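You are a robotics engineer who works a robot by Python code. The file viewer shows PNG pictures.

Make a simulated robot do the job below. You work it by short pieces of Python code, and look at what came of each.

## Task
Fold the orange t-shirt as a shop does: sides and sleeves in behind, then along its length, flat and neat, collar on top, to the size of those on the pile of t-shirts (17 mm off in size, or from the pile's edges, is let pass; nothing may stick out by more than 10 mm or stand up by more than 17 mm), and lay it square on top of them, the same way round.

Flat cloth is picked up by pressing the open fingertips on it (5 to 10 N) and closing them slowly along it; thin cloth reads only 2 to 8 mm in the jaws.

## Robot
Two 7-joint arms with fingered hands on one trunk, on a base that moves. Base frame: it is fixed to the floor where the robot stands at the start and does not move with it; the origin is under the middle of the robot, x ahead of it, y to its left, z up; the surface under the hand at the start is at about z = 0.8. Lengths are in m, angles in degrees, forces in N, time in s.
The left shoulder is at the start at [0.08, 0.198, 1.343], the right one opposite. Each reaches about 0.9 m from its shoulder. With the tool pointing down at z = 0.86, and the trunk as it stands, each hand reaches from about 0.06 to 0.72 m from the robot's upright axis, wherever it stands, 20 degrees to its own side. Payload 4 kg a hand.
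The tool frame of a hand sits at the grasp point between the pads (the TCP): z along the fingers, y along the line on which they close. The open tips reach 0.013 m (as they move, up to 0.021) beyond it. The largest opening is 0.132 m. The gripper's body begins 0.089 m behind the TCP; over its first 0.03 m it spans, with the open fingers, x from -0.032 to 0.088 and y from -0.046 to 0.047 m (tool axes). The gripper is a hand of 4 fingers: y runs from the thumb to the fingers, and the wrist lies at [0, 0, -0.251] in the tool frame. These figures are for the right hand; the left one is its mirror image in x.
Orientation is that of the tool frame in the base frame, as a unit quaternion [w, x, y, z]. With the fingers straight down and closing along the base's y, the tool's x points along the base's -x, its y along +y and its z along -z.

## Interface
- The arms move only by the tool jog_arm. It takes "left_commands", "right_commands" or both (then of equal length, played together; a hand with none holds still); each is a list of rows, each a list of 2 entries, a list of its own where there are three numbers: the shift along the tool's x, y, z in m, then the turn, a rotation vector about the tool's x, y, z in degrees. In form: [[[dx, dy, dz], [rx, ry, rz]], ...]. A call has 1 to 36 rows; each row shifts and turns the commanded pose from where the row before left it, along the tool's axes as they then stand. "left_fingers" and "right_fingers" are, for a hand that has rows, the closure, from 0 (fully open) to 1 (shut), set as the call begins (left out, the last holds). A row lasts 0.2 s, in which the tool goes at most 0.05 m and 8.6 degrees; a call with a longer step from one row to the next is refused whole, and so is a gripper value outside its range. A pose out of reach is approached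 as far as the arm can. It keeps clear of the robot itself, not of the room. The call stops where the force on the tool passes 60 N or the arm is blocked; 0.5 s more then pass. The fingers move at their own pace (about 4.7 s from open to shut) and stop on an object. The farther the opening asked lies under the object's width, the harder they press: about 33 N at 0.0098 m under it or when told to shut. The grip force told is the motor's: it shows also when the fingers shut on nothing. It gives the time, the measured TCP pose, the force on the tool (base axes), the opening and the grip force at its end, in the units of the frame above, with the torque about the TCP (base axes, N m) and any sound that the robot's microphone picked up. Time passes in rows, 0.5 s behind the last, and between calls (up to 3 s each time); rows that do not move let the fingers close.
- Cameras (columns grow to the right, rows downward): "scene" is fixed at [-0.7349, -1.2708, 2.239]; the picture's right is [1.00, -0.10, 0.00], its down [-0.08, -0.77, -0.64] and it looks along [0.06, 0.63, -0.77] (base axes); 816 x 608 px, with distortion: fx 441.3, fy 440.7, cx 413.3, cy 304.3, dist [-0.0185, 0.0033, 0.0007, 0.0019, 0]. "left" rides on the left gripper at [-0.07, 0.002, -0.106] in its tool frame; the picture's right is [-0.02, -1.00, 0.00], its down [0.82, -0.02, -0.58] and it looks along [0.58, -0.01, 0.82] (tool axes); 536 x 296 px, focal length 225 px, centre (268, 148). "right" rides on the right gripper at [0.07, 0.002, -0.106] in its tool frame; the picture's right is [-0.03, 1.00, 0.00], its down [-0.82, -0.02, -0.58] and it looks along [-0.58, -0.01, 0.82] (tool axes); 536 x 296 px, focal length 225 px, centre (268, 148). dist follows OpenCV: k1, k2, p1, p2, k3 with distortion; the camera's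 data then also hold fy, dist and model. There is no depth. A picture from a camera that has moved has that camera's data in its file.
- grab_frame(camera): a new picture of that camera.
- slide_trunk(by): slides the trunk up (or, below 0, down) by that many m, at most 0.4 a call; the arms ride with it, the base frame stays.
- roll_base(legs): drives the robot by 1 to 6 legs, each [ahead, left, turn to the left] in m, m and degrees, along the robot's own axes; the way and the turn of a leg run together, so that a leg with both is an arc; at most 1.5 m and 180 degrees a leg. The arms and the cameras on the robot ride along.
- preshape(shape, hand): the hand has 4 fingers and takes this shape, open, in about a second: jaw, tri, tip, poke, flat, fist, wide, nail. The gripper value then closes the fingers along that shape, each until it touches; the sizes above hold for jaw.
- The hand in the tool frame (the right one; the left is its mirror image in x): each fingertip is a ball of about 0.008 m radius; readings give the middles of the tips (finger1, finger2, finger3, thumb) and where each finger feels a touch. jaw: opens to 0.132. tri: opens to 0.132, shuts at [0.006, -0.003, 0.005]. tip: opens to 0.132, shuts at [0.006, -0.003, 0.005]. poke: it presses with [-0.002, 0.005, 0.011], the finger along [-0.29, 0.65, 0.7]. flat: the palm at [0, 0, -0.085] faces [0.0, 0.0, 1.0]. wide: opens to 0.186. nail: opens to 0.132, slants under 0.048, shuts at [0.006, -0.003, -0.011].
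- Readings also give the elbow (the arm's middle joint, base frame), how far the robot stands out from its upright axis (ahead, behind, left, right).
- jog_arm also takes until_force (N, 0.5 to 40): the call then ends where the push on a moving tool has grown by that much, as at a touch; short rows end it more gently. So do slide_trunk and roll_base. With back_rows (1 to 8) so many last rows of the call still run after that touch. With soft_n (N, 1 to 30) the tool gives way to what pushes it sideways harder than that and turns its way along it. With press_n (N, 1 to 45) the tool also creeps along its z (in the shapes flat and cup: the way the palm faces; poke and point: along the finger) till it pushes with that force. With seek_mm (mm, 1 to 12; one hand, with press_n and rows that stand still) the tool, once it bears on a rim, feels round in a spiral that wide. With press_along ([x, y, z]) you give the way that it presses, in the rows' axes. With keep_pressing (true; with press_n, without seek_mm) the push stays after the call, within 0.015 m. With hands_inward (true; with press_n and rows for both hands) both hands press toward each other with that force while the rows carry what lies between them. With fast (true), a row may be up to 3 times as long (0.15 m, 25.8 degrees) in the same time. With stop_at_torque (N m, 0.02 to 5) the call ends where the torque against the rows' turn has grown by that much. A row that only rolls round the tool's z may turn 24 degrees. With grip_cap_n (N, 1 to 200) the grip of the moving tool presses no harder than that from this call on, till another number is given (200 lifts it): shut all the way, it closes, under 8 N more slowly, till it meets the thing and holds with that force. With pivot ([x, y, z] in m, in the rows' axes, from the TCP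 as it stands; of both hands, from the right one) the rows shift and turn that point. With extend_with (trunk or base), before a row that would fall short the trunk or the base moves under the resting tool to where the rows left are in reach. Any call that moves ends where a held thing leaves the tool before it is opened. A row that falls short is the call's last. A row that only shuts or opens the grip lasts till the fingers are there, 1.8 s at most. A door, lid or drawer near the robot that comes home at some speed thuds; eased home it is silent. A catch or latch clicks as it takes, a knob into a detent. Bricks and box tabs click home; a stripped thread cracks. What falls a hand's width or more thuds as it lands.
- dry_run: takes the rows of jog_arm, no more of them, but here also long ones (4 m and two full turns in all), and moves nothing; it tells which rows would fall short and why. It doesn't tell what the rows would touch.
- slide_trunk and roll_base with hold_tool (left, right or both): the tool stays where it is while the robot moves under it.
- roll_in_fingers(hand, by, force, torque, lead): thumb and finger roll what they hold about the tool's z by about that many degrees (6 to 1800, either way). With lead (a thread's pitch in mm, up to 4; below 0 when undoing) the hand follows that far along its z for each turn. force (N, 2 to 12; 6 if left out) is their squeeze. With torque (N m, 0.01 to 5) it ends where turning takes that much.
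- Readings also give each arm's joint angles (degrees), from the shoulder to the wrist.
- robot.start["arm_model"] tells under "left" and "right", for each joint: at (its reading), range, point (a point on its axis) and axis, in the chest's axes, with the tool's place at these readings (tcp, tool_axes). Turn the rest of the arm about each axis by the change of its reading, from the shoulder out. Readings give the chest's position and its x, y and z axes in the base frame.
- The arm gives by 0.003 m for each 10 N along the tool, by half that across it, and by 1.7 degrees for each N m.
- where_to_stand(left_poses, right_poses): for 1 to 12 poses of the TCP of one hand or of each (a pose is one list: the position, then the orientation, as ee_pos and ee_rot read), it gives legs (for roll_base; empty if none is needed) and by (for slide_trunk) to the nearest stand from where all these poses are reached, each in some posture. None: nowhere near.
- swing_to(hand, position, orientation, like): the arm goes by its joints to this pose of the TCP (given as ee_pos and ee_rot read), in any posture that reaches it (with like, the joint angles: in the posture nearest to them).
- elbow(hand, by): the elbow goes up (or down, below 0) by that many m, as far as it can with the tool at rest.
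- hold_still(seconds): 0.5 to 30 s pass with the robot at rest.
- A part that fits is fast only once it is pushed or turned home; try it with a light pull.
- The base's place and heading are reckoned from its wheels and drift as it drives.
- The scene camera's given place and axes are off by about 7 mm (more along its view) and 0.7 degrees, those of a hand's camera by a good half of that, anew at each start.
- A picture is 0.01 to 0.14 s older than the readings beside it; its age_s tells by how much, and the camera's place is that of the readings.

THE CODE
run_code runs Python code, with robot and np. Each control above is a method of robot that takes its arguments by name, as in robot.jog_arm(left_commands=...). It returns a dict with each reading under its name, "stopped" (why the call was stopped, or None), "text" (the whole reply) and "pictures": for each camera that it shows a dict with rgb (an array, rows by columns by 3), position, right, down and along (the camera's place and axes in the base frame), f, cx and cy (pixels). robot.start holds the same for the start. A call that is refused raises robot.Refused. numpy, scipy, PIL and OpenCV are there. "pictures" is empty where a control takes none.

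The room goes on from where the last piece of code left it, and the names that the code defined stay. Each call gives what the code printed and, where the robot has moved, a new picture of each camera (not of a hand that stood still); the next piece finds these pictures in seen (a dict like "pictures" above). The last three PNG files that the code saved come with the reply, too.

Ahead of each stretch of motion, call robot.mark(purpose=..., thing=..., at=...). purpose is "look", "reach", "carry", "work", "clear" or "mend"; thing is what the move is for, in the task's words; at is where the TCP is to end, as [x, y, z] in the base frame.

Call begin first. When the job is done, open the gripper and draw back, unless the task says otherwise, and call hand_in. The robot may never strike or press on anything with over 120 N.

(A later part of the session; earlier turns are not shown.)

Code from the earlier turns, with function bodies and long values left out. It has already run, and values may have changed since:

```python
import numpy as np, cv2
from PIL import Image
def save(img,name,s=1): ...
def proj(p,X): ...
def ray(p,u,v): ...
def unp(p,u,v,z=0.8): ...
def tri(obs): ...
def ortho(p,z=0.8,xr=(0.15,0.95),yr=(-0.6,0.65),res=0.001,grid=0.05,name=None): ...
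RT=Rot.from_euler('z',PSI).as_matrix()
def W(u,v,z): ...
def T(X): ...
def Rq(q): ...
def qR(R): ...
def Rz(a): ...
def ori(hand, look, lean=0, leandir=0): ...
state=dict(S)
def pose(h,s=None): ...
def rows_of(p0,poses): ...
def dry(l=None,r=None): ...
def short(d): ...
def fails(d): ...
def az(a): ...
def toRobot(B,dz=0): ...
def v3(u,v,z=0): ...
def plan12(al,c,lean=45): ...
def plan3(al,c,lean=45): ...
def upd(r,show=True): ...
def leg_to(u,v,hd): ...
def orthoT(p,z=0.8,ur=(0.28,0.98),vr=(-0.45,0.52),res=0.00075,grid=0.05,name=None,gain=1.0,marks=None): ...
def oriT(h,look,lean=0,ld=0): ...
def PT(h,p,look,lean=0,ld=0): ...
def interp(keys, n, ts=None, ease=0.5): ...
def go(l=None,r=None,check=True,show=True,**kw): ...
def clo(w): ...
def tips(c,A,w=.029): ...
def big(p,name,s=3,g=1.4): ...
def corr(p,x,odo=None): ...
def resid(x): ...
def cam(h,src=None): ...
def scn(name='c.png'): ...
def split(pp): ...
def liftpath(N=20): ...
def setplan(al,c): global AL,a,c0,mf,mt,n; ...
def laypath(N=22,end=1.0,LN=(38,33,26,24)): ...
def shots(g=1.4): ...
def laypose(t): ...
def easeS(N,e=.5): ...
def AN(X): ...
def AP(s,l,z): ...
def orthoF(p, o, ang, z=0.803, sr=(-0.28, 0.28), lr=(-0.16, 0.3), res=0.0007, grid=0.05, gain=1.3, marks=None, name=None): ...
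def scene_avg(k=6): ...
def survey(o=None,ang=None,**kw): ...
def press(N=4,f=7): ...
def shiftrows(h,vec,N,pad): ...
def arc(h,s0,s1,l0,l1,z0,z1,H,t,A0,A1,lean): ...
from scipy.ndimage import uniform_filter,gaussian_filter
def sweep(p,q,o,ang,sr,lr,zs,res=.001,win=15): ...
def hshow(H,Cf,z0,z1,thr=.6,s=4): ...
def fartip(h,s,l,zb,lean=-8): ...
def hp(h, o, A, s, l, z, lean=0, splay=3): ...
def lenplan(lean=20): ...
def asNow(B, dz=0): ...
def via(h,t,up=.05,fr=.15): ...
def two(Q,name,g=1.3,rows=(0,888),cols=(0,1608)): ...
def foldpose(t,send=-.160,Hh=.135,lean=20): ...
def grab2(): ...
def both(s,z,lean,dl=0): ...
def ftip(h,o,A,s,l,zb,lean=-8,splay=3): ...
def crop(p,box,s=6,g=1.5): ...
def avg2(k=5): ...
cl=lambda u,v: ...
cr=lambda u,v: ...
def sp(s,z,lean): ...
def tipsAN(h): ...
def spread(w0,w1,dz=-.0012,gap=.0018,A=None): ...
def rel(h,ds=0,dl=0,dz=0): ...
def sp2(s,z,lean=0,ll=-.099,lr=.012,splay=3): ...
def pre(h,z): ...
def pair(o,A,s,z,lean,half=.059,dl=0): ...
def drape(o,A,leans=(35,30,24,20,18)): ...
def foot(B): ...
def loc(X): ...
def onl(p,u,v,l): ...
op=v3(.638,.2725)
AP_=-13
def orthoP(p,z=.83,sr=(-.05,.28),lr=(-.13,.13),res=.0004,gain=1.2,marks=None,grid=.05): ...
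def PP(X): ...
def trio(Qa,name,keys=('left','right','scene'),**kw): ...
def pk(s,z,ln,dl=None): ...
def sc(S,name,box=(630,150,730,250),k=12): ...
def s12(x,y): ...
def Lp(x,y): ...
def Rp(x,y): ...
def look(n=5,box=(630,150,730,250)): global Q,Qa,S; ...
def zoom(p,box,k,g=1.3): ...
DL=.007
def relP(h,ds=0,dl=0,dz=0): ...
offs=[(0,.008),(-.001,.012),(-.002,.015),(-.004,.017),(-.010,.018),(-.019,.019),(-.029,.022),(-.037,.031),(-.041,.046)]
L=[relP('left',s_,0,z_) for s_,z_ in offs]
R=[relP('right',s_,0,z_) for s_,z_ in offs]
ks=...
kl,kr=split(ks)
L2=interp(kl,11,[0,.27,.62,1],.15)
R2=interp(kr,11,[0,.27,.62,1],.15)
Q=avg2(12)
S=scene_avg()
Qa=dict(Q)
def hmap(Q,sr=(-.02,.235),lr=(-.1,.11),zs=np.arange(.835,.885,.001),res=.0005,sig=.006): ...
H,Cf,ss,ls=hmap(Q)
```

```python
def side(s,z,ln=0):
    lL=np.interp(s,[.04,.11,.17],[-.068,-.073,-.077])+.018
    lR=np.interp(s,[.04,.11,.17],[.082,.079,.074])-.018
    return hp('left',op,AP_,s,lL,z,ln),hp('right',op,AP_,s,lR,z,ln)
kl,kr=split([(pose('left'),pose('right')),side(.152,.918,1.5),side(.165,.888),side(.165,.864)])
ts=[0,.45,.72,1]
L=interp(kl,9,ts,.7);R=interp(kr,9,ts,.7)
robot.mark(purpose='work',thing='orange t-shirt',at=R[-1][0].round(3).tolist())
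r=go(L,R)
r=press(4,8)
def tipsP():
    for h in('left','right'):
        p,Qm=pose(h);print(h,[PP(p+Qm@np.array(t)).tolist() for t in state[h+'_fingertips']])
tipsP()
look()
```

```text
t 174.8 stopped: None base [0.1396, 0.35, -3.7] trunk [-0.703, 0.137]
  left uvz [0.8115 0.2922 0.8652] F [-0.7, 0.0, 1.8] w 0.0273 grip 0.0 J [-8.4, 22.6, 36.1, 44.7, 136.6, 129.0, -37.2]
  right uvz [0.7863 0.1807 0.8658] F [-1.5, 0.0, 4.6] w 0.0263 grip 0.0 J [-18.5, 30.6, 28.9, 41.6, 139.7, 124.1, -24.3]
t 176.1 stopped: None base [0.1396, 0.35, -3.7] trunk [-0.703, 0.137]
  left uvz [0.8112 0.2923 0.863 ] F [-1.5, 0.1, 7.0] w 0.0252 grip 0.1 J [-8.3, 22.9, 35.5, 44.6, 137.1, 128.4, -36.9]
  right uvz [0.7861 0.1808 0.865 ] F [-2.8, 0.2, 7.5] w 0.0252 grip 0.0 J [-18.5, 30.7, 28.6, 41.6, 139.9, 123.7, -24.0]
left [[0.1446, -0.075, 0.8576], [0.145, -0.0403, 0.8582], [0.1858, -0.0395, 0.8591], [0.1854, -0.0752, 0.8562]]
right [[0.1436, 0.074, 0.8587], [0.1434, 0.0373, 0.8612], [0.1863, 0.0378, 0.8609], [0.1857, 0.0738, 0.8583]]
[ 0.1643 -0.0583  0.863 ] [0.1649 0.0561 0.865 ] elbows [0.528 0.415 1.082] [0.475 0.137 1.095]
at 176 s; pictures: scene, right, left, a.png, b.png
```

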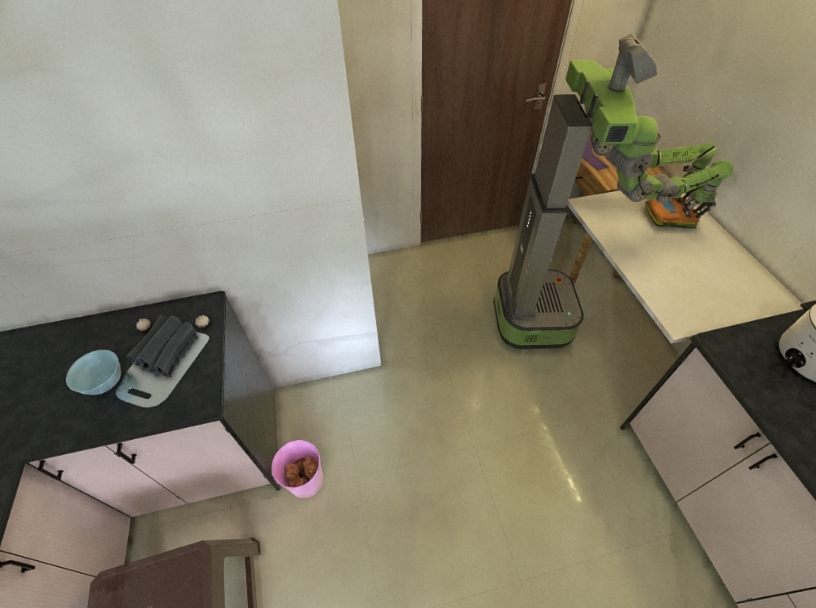

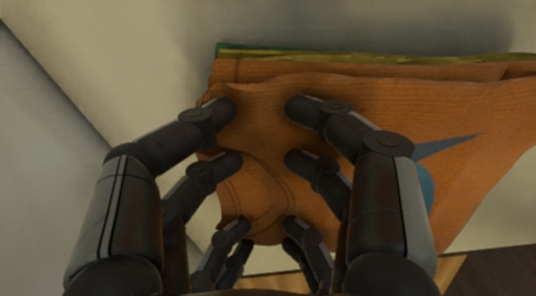

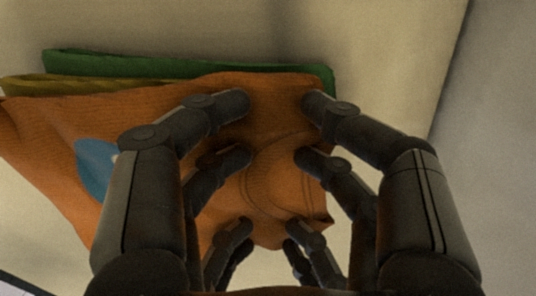

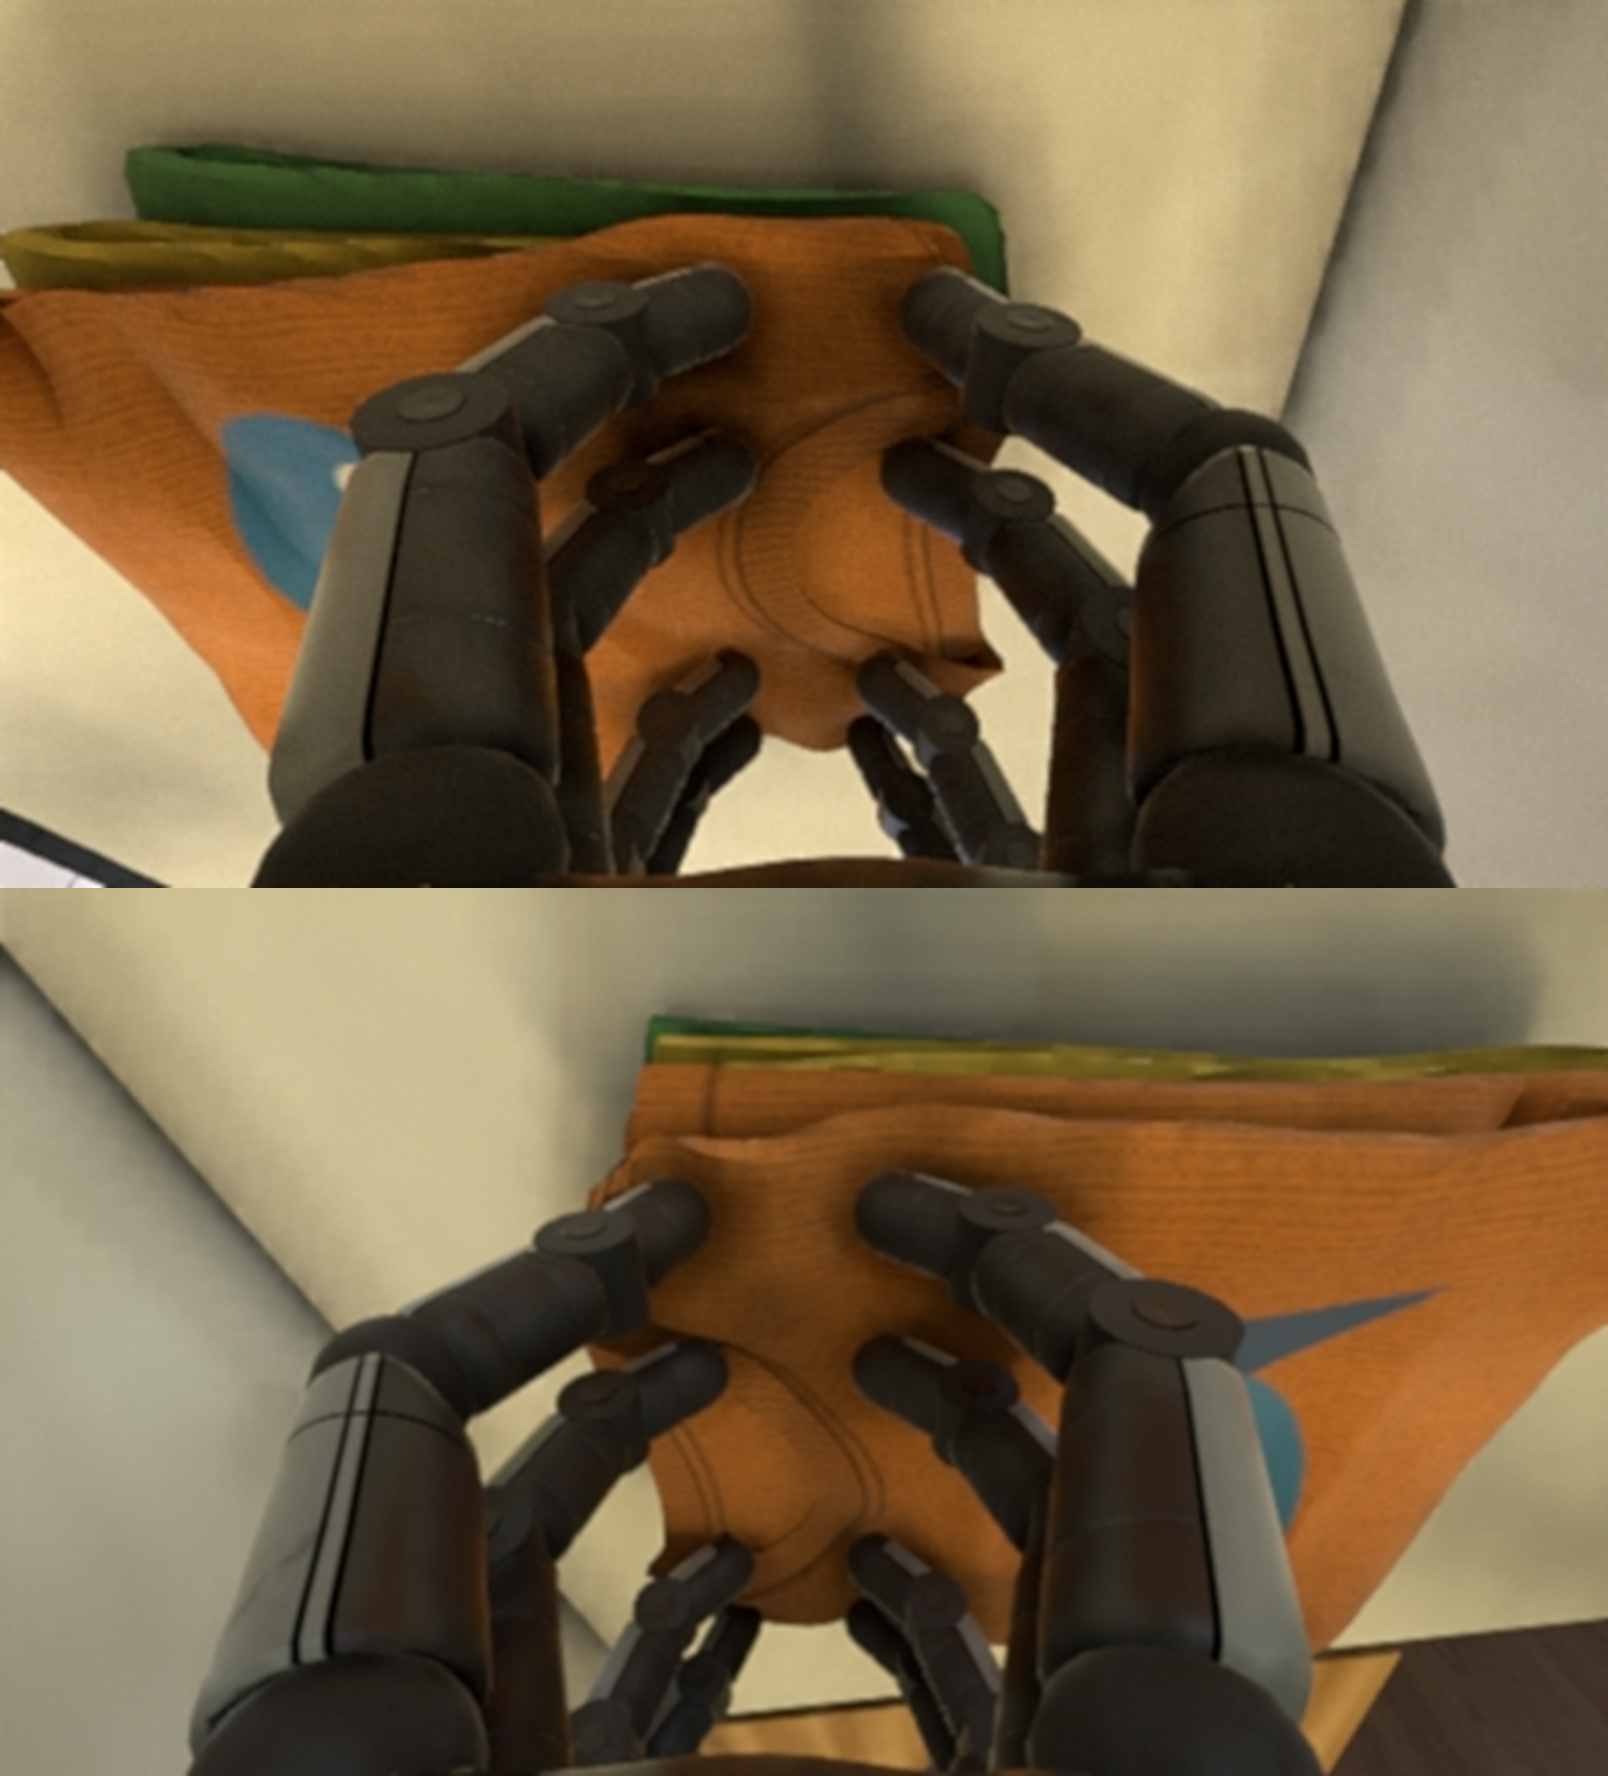

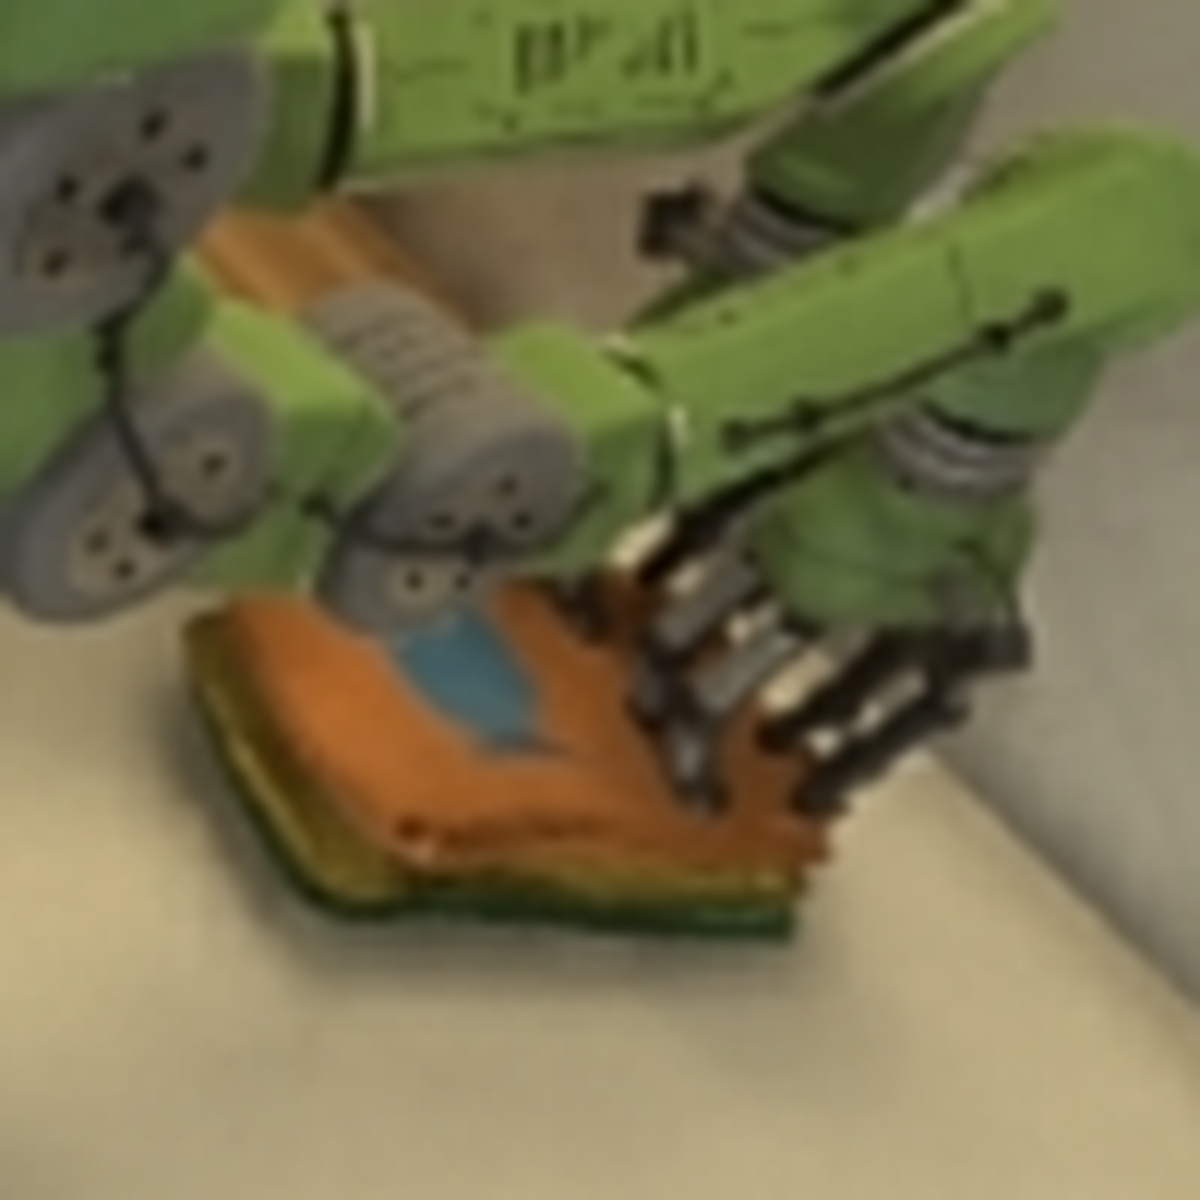

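```python
kl,kr=split([(pose('left'),pose('right')),(relP('left',0,0,.022),relP('right',0,0,.022)),side(.135,.915),side(.10,.92)])
ts=[0,.3,.7,1]
L=interp(kl,8,ts,.5);R=interp(kr,8,ts,.5)
robot.mark(purpose='work',thing='orange t-shirt',at=R[-1][0].round(3).tolist())
r=go(L,R)
look(12)
def htab(Q,thr=.35):
    H,Cf,ss,ls=hmap(Q)
    for i in range(10,len(ss),30): print('%6.3f'%ss[i],' '.join(('%3d'%round((H[i,j]-.8)*1000) if Cf[i,j]>thr else '  .') for j in range(20,len(ls),20)))
    print('      ',' '.join('%3d'%round(ls[j]*1000) for j in range(20,len(ls),20)))
htab(Q)
trio(Qa,'c.png',keys=('left','right'),z=.863,res=.0003,sr=(-.03,.25),lr=(-.11,.12))
```

```text
t 178.9 stopped: None base [0.1396, 0.35, -3.7] trunk [-0.703, 0.137]
  left uvz [0.747  0.3034 0.9168] F [-0.3, 0.0, 1.2] w 0.0281 grip 0.2 J [-10.0, 2.7, 59.6, 51.3, 122.5, 148.7, -49.4]
  right uvz [0.7201 0.1913 0.9171] F [0.0, 0.3, 1.5] w 0.026 grip 0.0 J [-20.6, 10.6, 52.9, 49.0, 124.2, 146.1, -36.9]
[ 0.0992 -0.0546  0.9168] [0.0983 0.0606 0.9171] elbows [0.476 0.431 1.08 ] [0.424 0.139 1.086]
 0.230   .   .   .   .   .   .   .   .   .   .   .   .   .   .   .   .   .   .   .   .   .
 0.215   .   .   .   .   .   .   .   .   .   .   .   .   .  47   .   .   .   .   .   .   .
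 0.200   .   .   .   .   .  46  44   .   .   .   .   .  38  48   .   .   .   .   .   .   .
 0.185   .   .   .   .   .   .   .   .   .   .   .   .   .   .   .   .   .   .   .   .   .
 0.170   .  39  67  68   .   .   .   .   .   .   .   .   .   .   .   .   .  36  55  55   .
 0.155   .   .   .   .   .   .   .   .   .   .   .   .   .   .   .   .   .  67  60   .   .
 0.140   .   .   .  59   .   .   .   .   .   .  38   .  68   .   .  62   .  67  43   .   .
 0.125   .   .  68  67   .   .  35   .   .   .  39  68  62  62  81  60  65   .  62   .   .
 0.110   .   .  71   .   .   .  63  62  61  60  60  62  62  63  63   .   .  63  64   .   .
 0.095   .   .  70  70   .  68  68  68  63  58  56  59  61  62  63  64  69  65  65   .   .
 0.080   .   .   .   .  39   .  55  67  35  58  67  59  60   .  35   .   .  66  66   .   .
 0.065   .   .   .   .   .   .  78  78   .   .   .   .   .   .   .   .  72   .  67   .   .
 0.050   .   .  60   .   .   .   .   .   .   .  40   .   .   .   .   .  71   .  67   .   .
 0.035   .   .   .   .   .   .   .   .   .   .   .   .   .   .   .   .  71  71  65   .   .
 0.020   .   .   .   .   .   .   .   .   .   .   .   .   .   .   .   .   .   .   .   .   .
 0.005   .   .   .   .   .   .   .   .   .   .   .   .   .   .   .   .   .   .   .   .   .
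-0.010   .   .   .   .   .   .   .   .   .   .   .   .   .   .   .   .   .   .   .   .   .
       -90 -80 -70 -60 -50 -40 -30 -20 -10   0  10  20  30  40  50  60  70  80  90 100 110
at 179 s; pictures: scene, right, left, a.png, b.png, c.png
```

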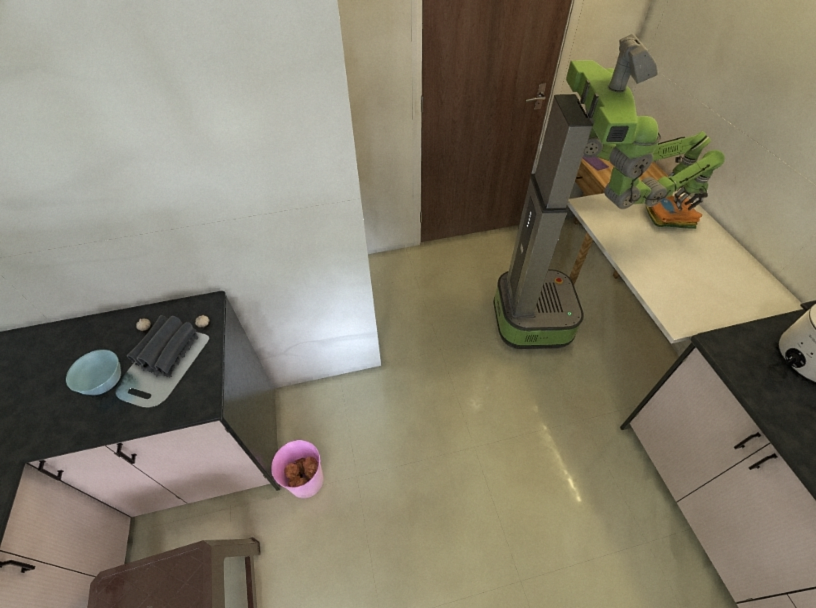

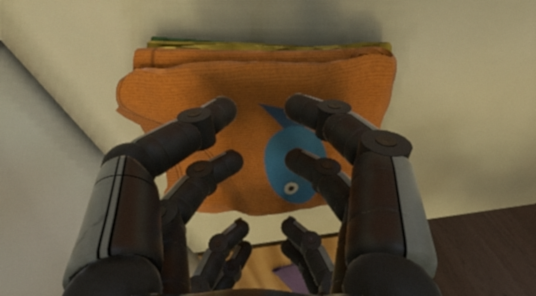

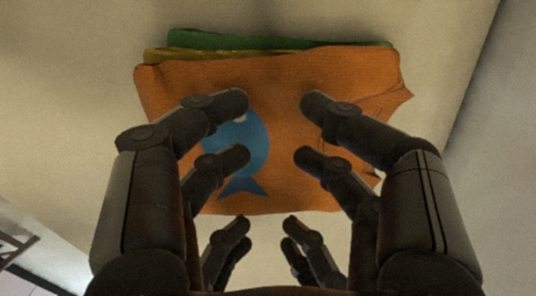

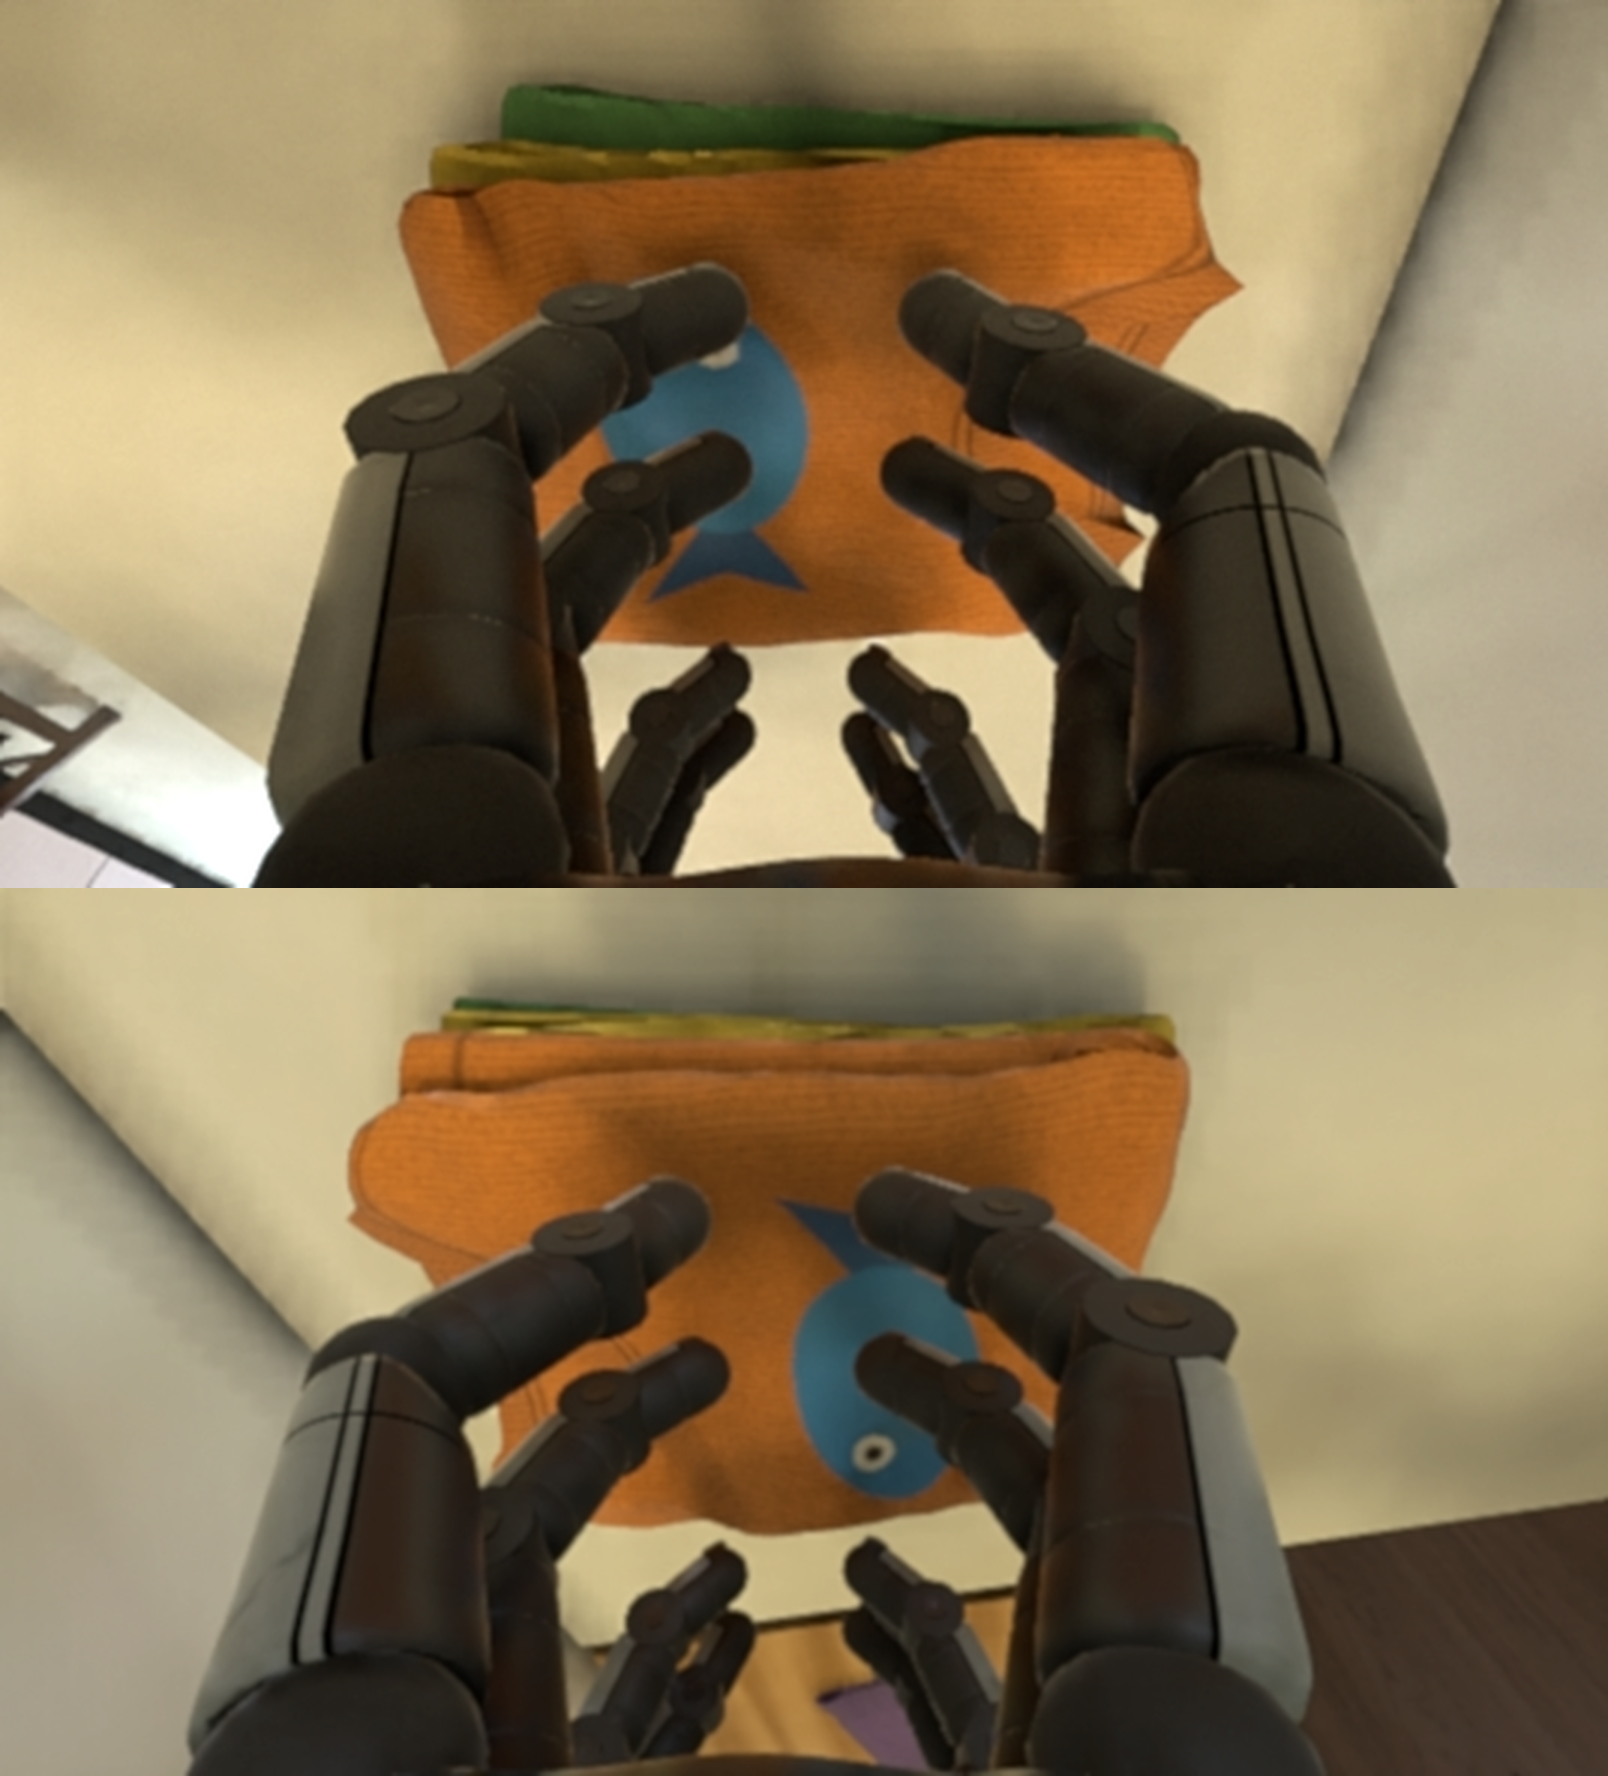

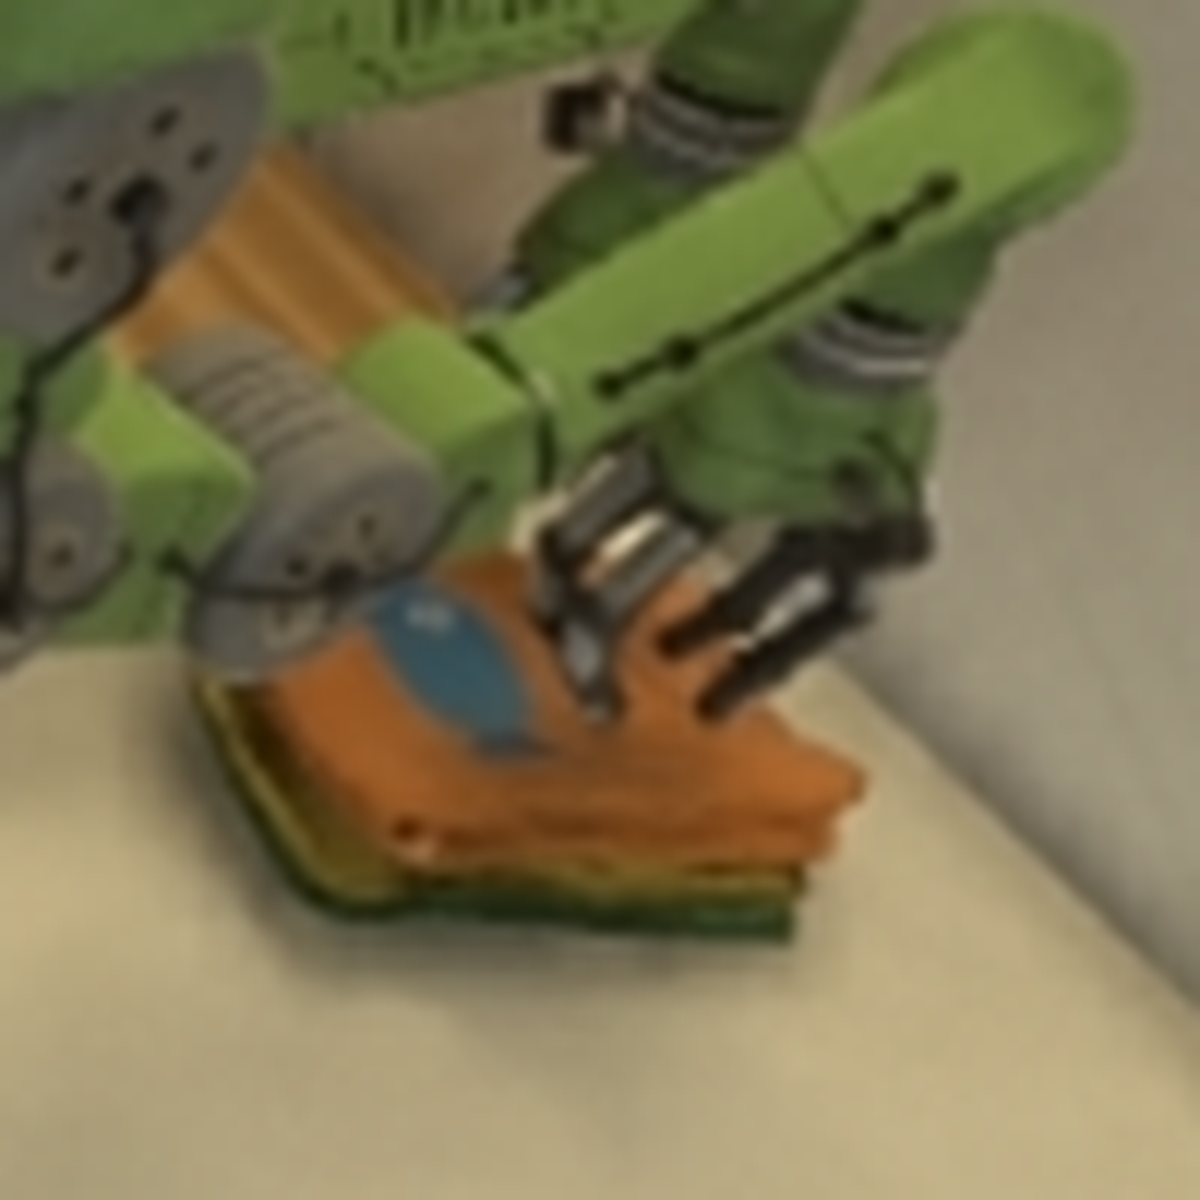

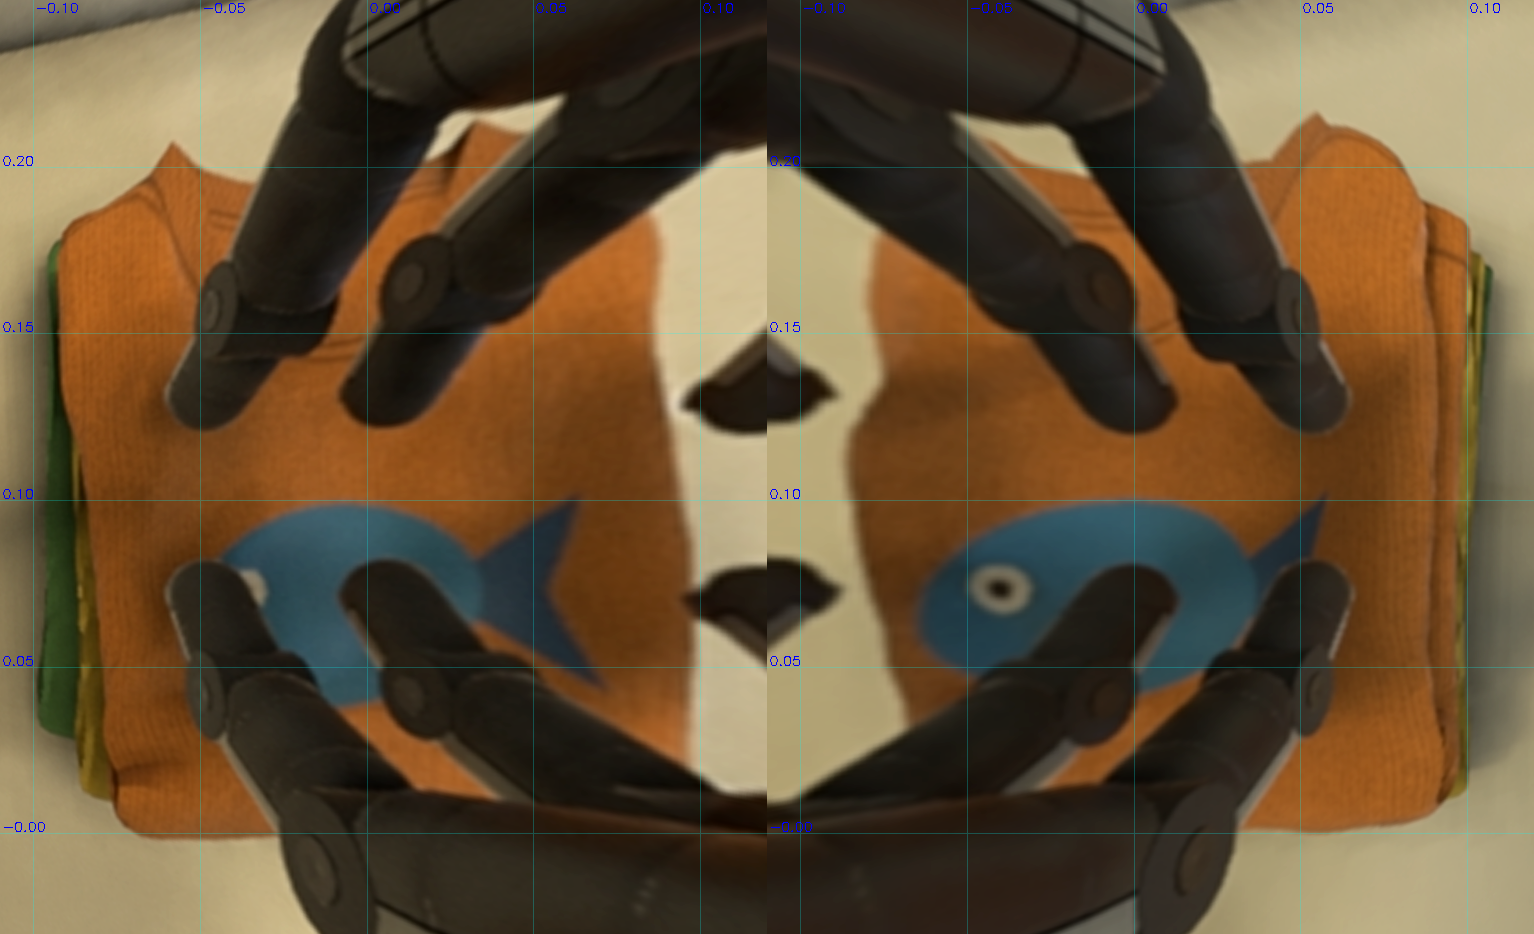

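```python
def side(s,z,ln=0):
    lL=np.interp(s,[.04,.11,.17],[-.069,-.075,-.080])+.018
    lR=np.interp(s,[.04,.11,.17],[.082,.080,.076])-.018
    return hp('left',op,AP_,s,lL,z,ln),hp('right',op,AP_,s,lR,z,ln)
kl,kr=split([(pose('left'),pose('right')),side(.098,.89),side(.098,.863)])
L=interp(kl,5,None,.6);R=interp(kr,5,None,.6)
robot.mark(purpose='work',thing='orange t-shirt',at=R[-1][0].round(3).tolist())
r=go(L,R,show=False)
r=press(3,8);tipsP()
kl,kr=split([(pose('left'),pose('right')),(relP('left',0,0,.022),relP('right',0,0,.022)),side(.07,.902),side(.044,.888),side(.042,.863)])
ts=[0,.24,.5,.76,1]
L=interp(kl,10,ts,.4);R=interp(kr,10,ts,.4)
robot.mark(purpose='work',thing='orange t-shirt',at=R[-1][0].round(3).tolist())
r=go(L,R,show=False)
r=press(3,8);tipsP()
look(6)
```

```text
t 181.6 stopped: None base [0.1396, 0.35, -3.7] trunk [-0.703, 0.137]
  left uvz [0.7457 0.3048 0.8634] F [0.2, 0.2, 8.3] w 0.0172 grip 0.9 J [-9.8, 3.9, 48.6, 56.0, 130.6, 138.1, -42.1]
  right uvz [0.7203 0.1896 0.8662] F [-1.8, -0.4, 8.1] w 0.026 grip 0.0 J [-20.3, 11.1, 42.8, 53.8, 132.6, 135.2, -28.9]
left [[0.0833, -0.0734, 0.8574], [0.0856, -0.0378, 0.8604], [0.1102, -0.0368, 0.8595], [0.1149, -0.0729, 0.8582]]
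right [[0.0788, 0.0793, 0.8601], [0.0775, 0.0432, 0.8625], [0.1204, 0.0441, 0.862], [0.1191, 0.0808, 0.8605]]
t 185.3 stopped: None base [0.1396, 0.35, -3.7] trunk [-0.703, 0.137]
  left uvz [0.6909 0.3122 0.8639] F [-0.8, 0.6, 7.8] w 0.026 grip 0.1 J [-11.7, -10.0, 56.1, 65.4, 126.7, 143.4, -43.5]
  right uvz [0.6644 0.2005 0.864 ] F [-0.2, -0.9, 7.2] w 0.0208 grip 1.1 J [-22.6, -3.1, 50.8, 63.2, 128.2, 141.1, -31.1]
left [[0.0216, -0.0682, 0.8574], [0.0224, -0.032, 0.8591], [0.0634, -0.0327, 0.8599], [0.0639, -0.0681, 0.858]]
right [[0.0271, 0.0816, 0.8597], [0.028, 0.046, 0.862], [0.0569, 0.046, 0.8611], [0.0601, 0.0819, 0.8594]]
[ 0.0427 -0.0505  0.8639] [0.042  0.0642 0.864 ] elbows [0.423 0.449 1.038] [0.366 0.136 1.04 ]
at 185 s; pictures: scene, right, left, a.png, b.png
```

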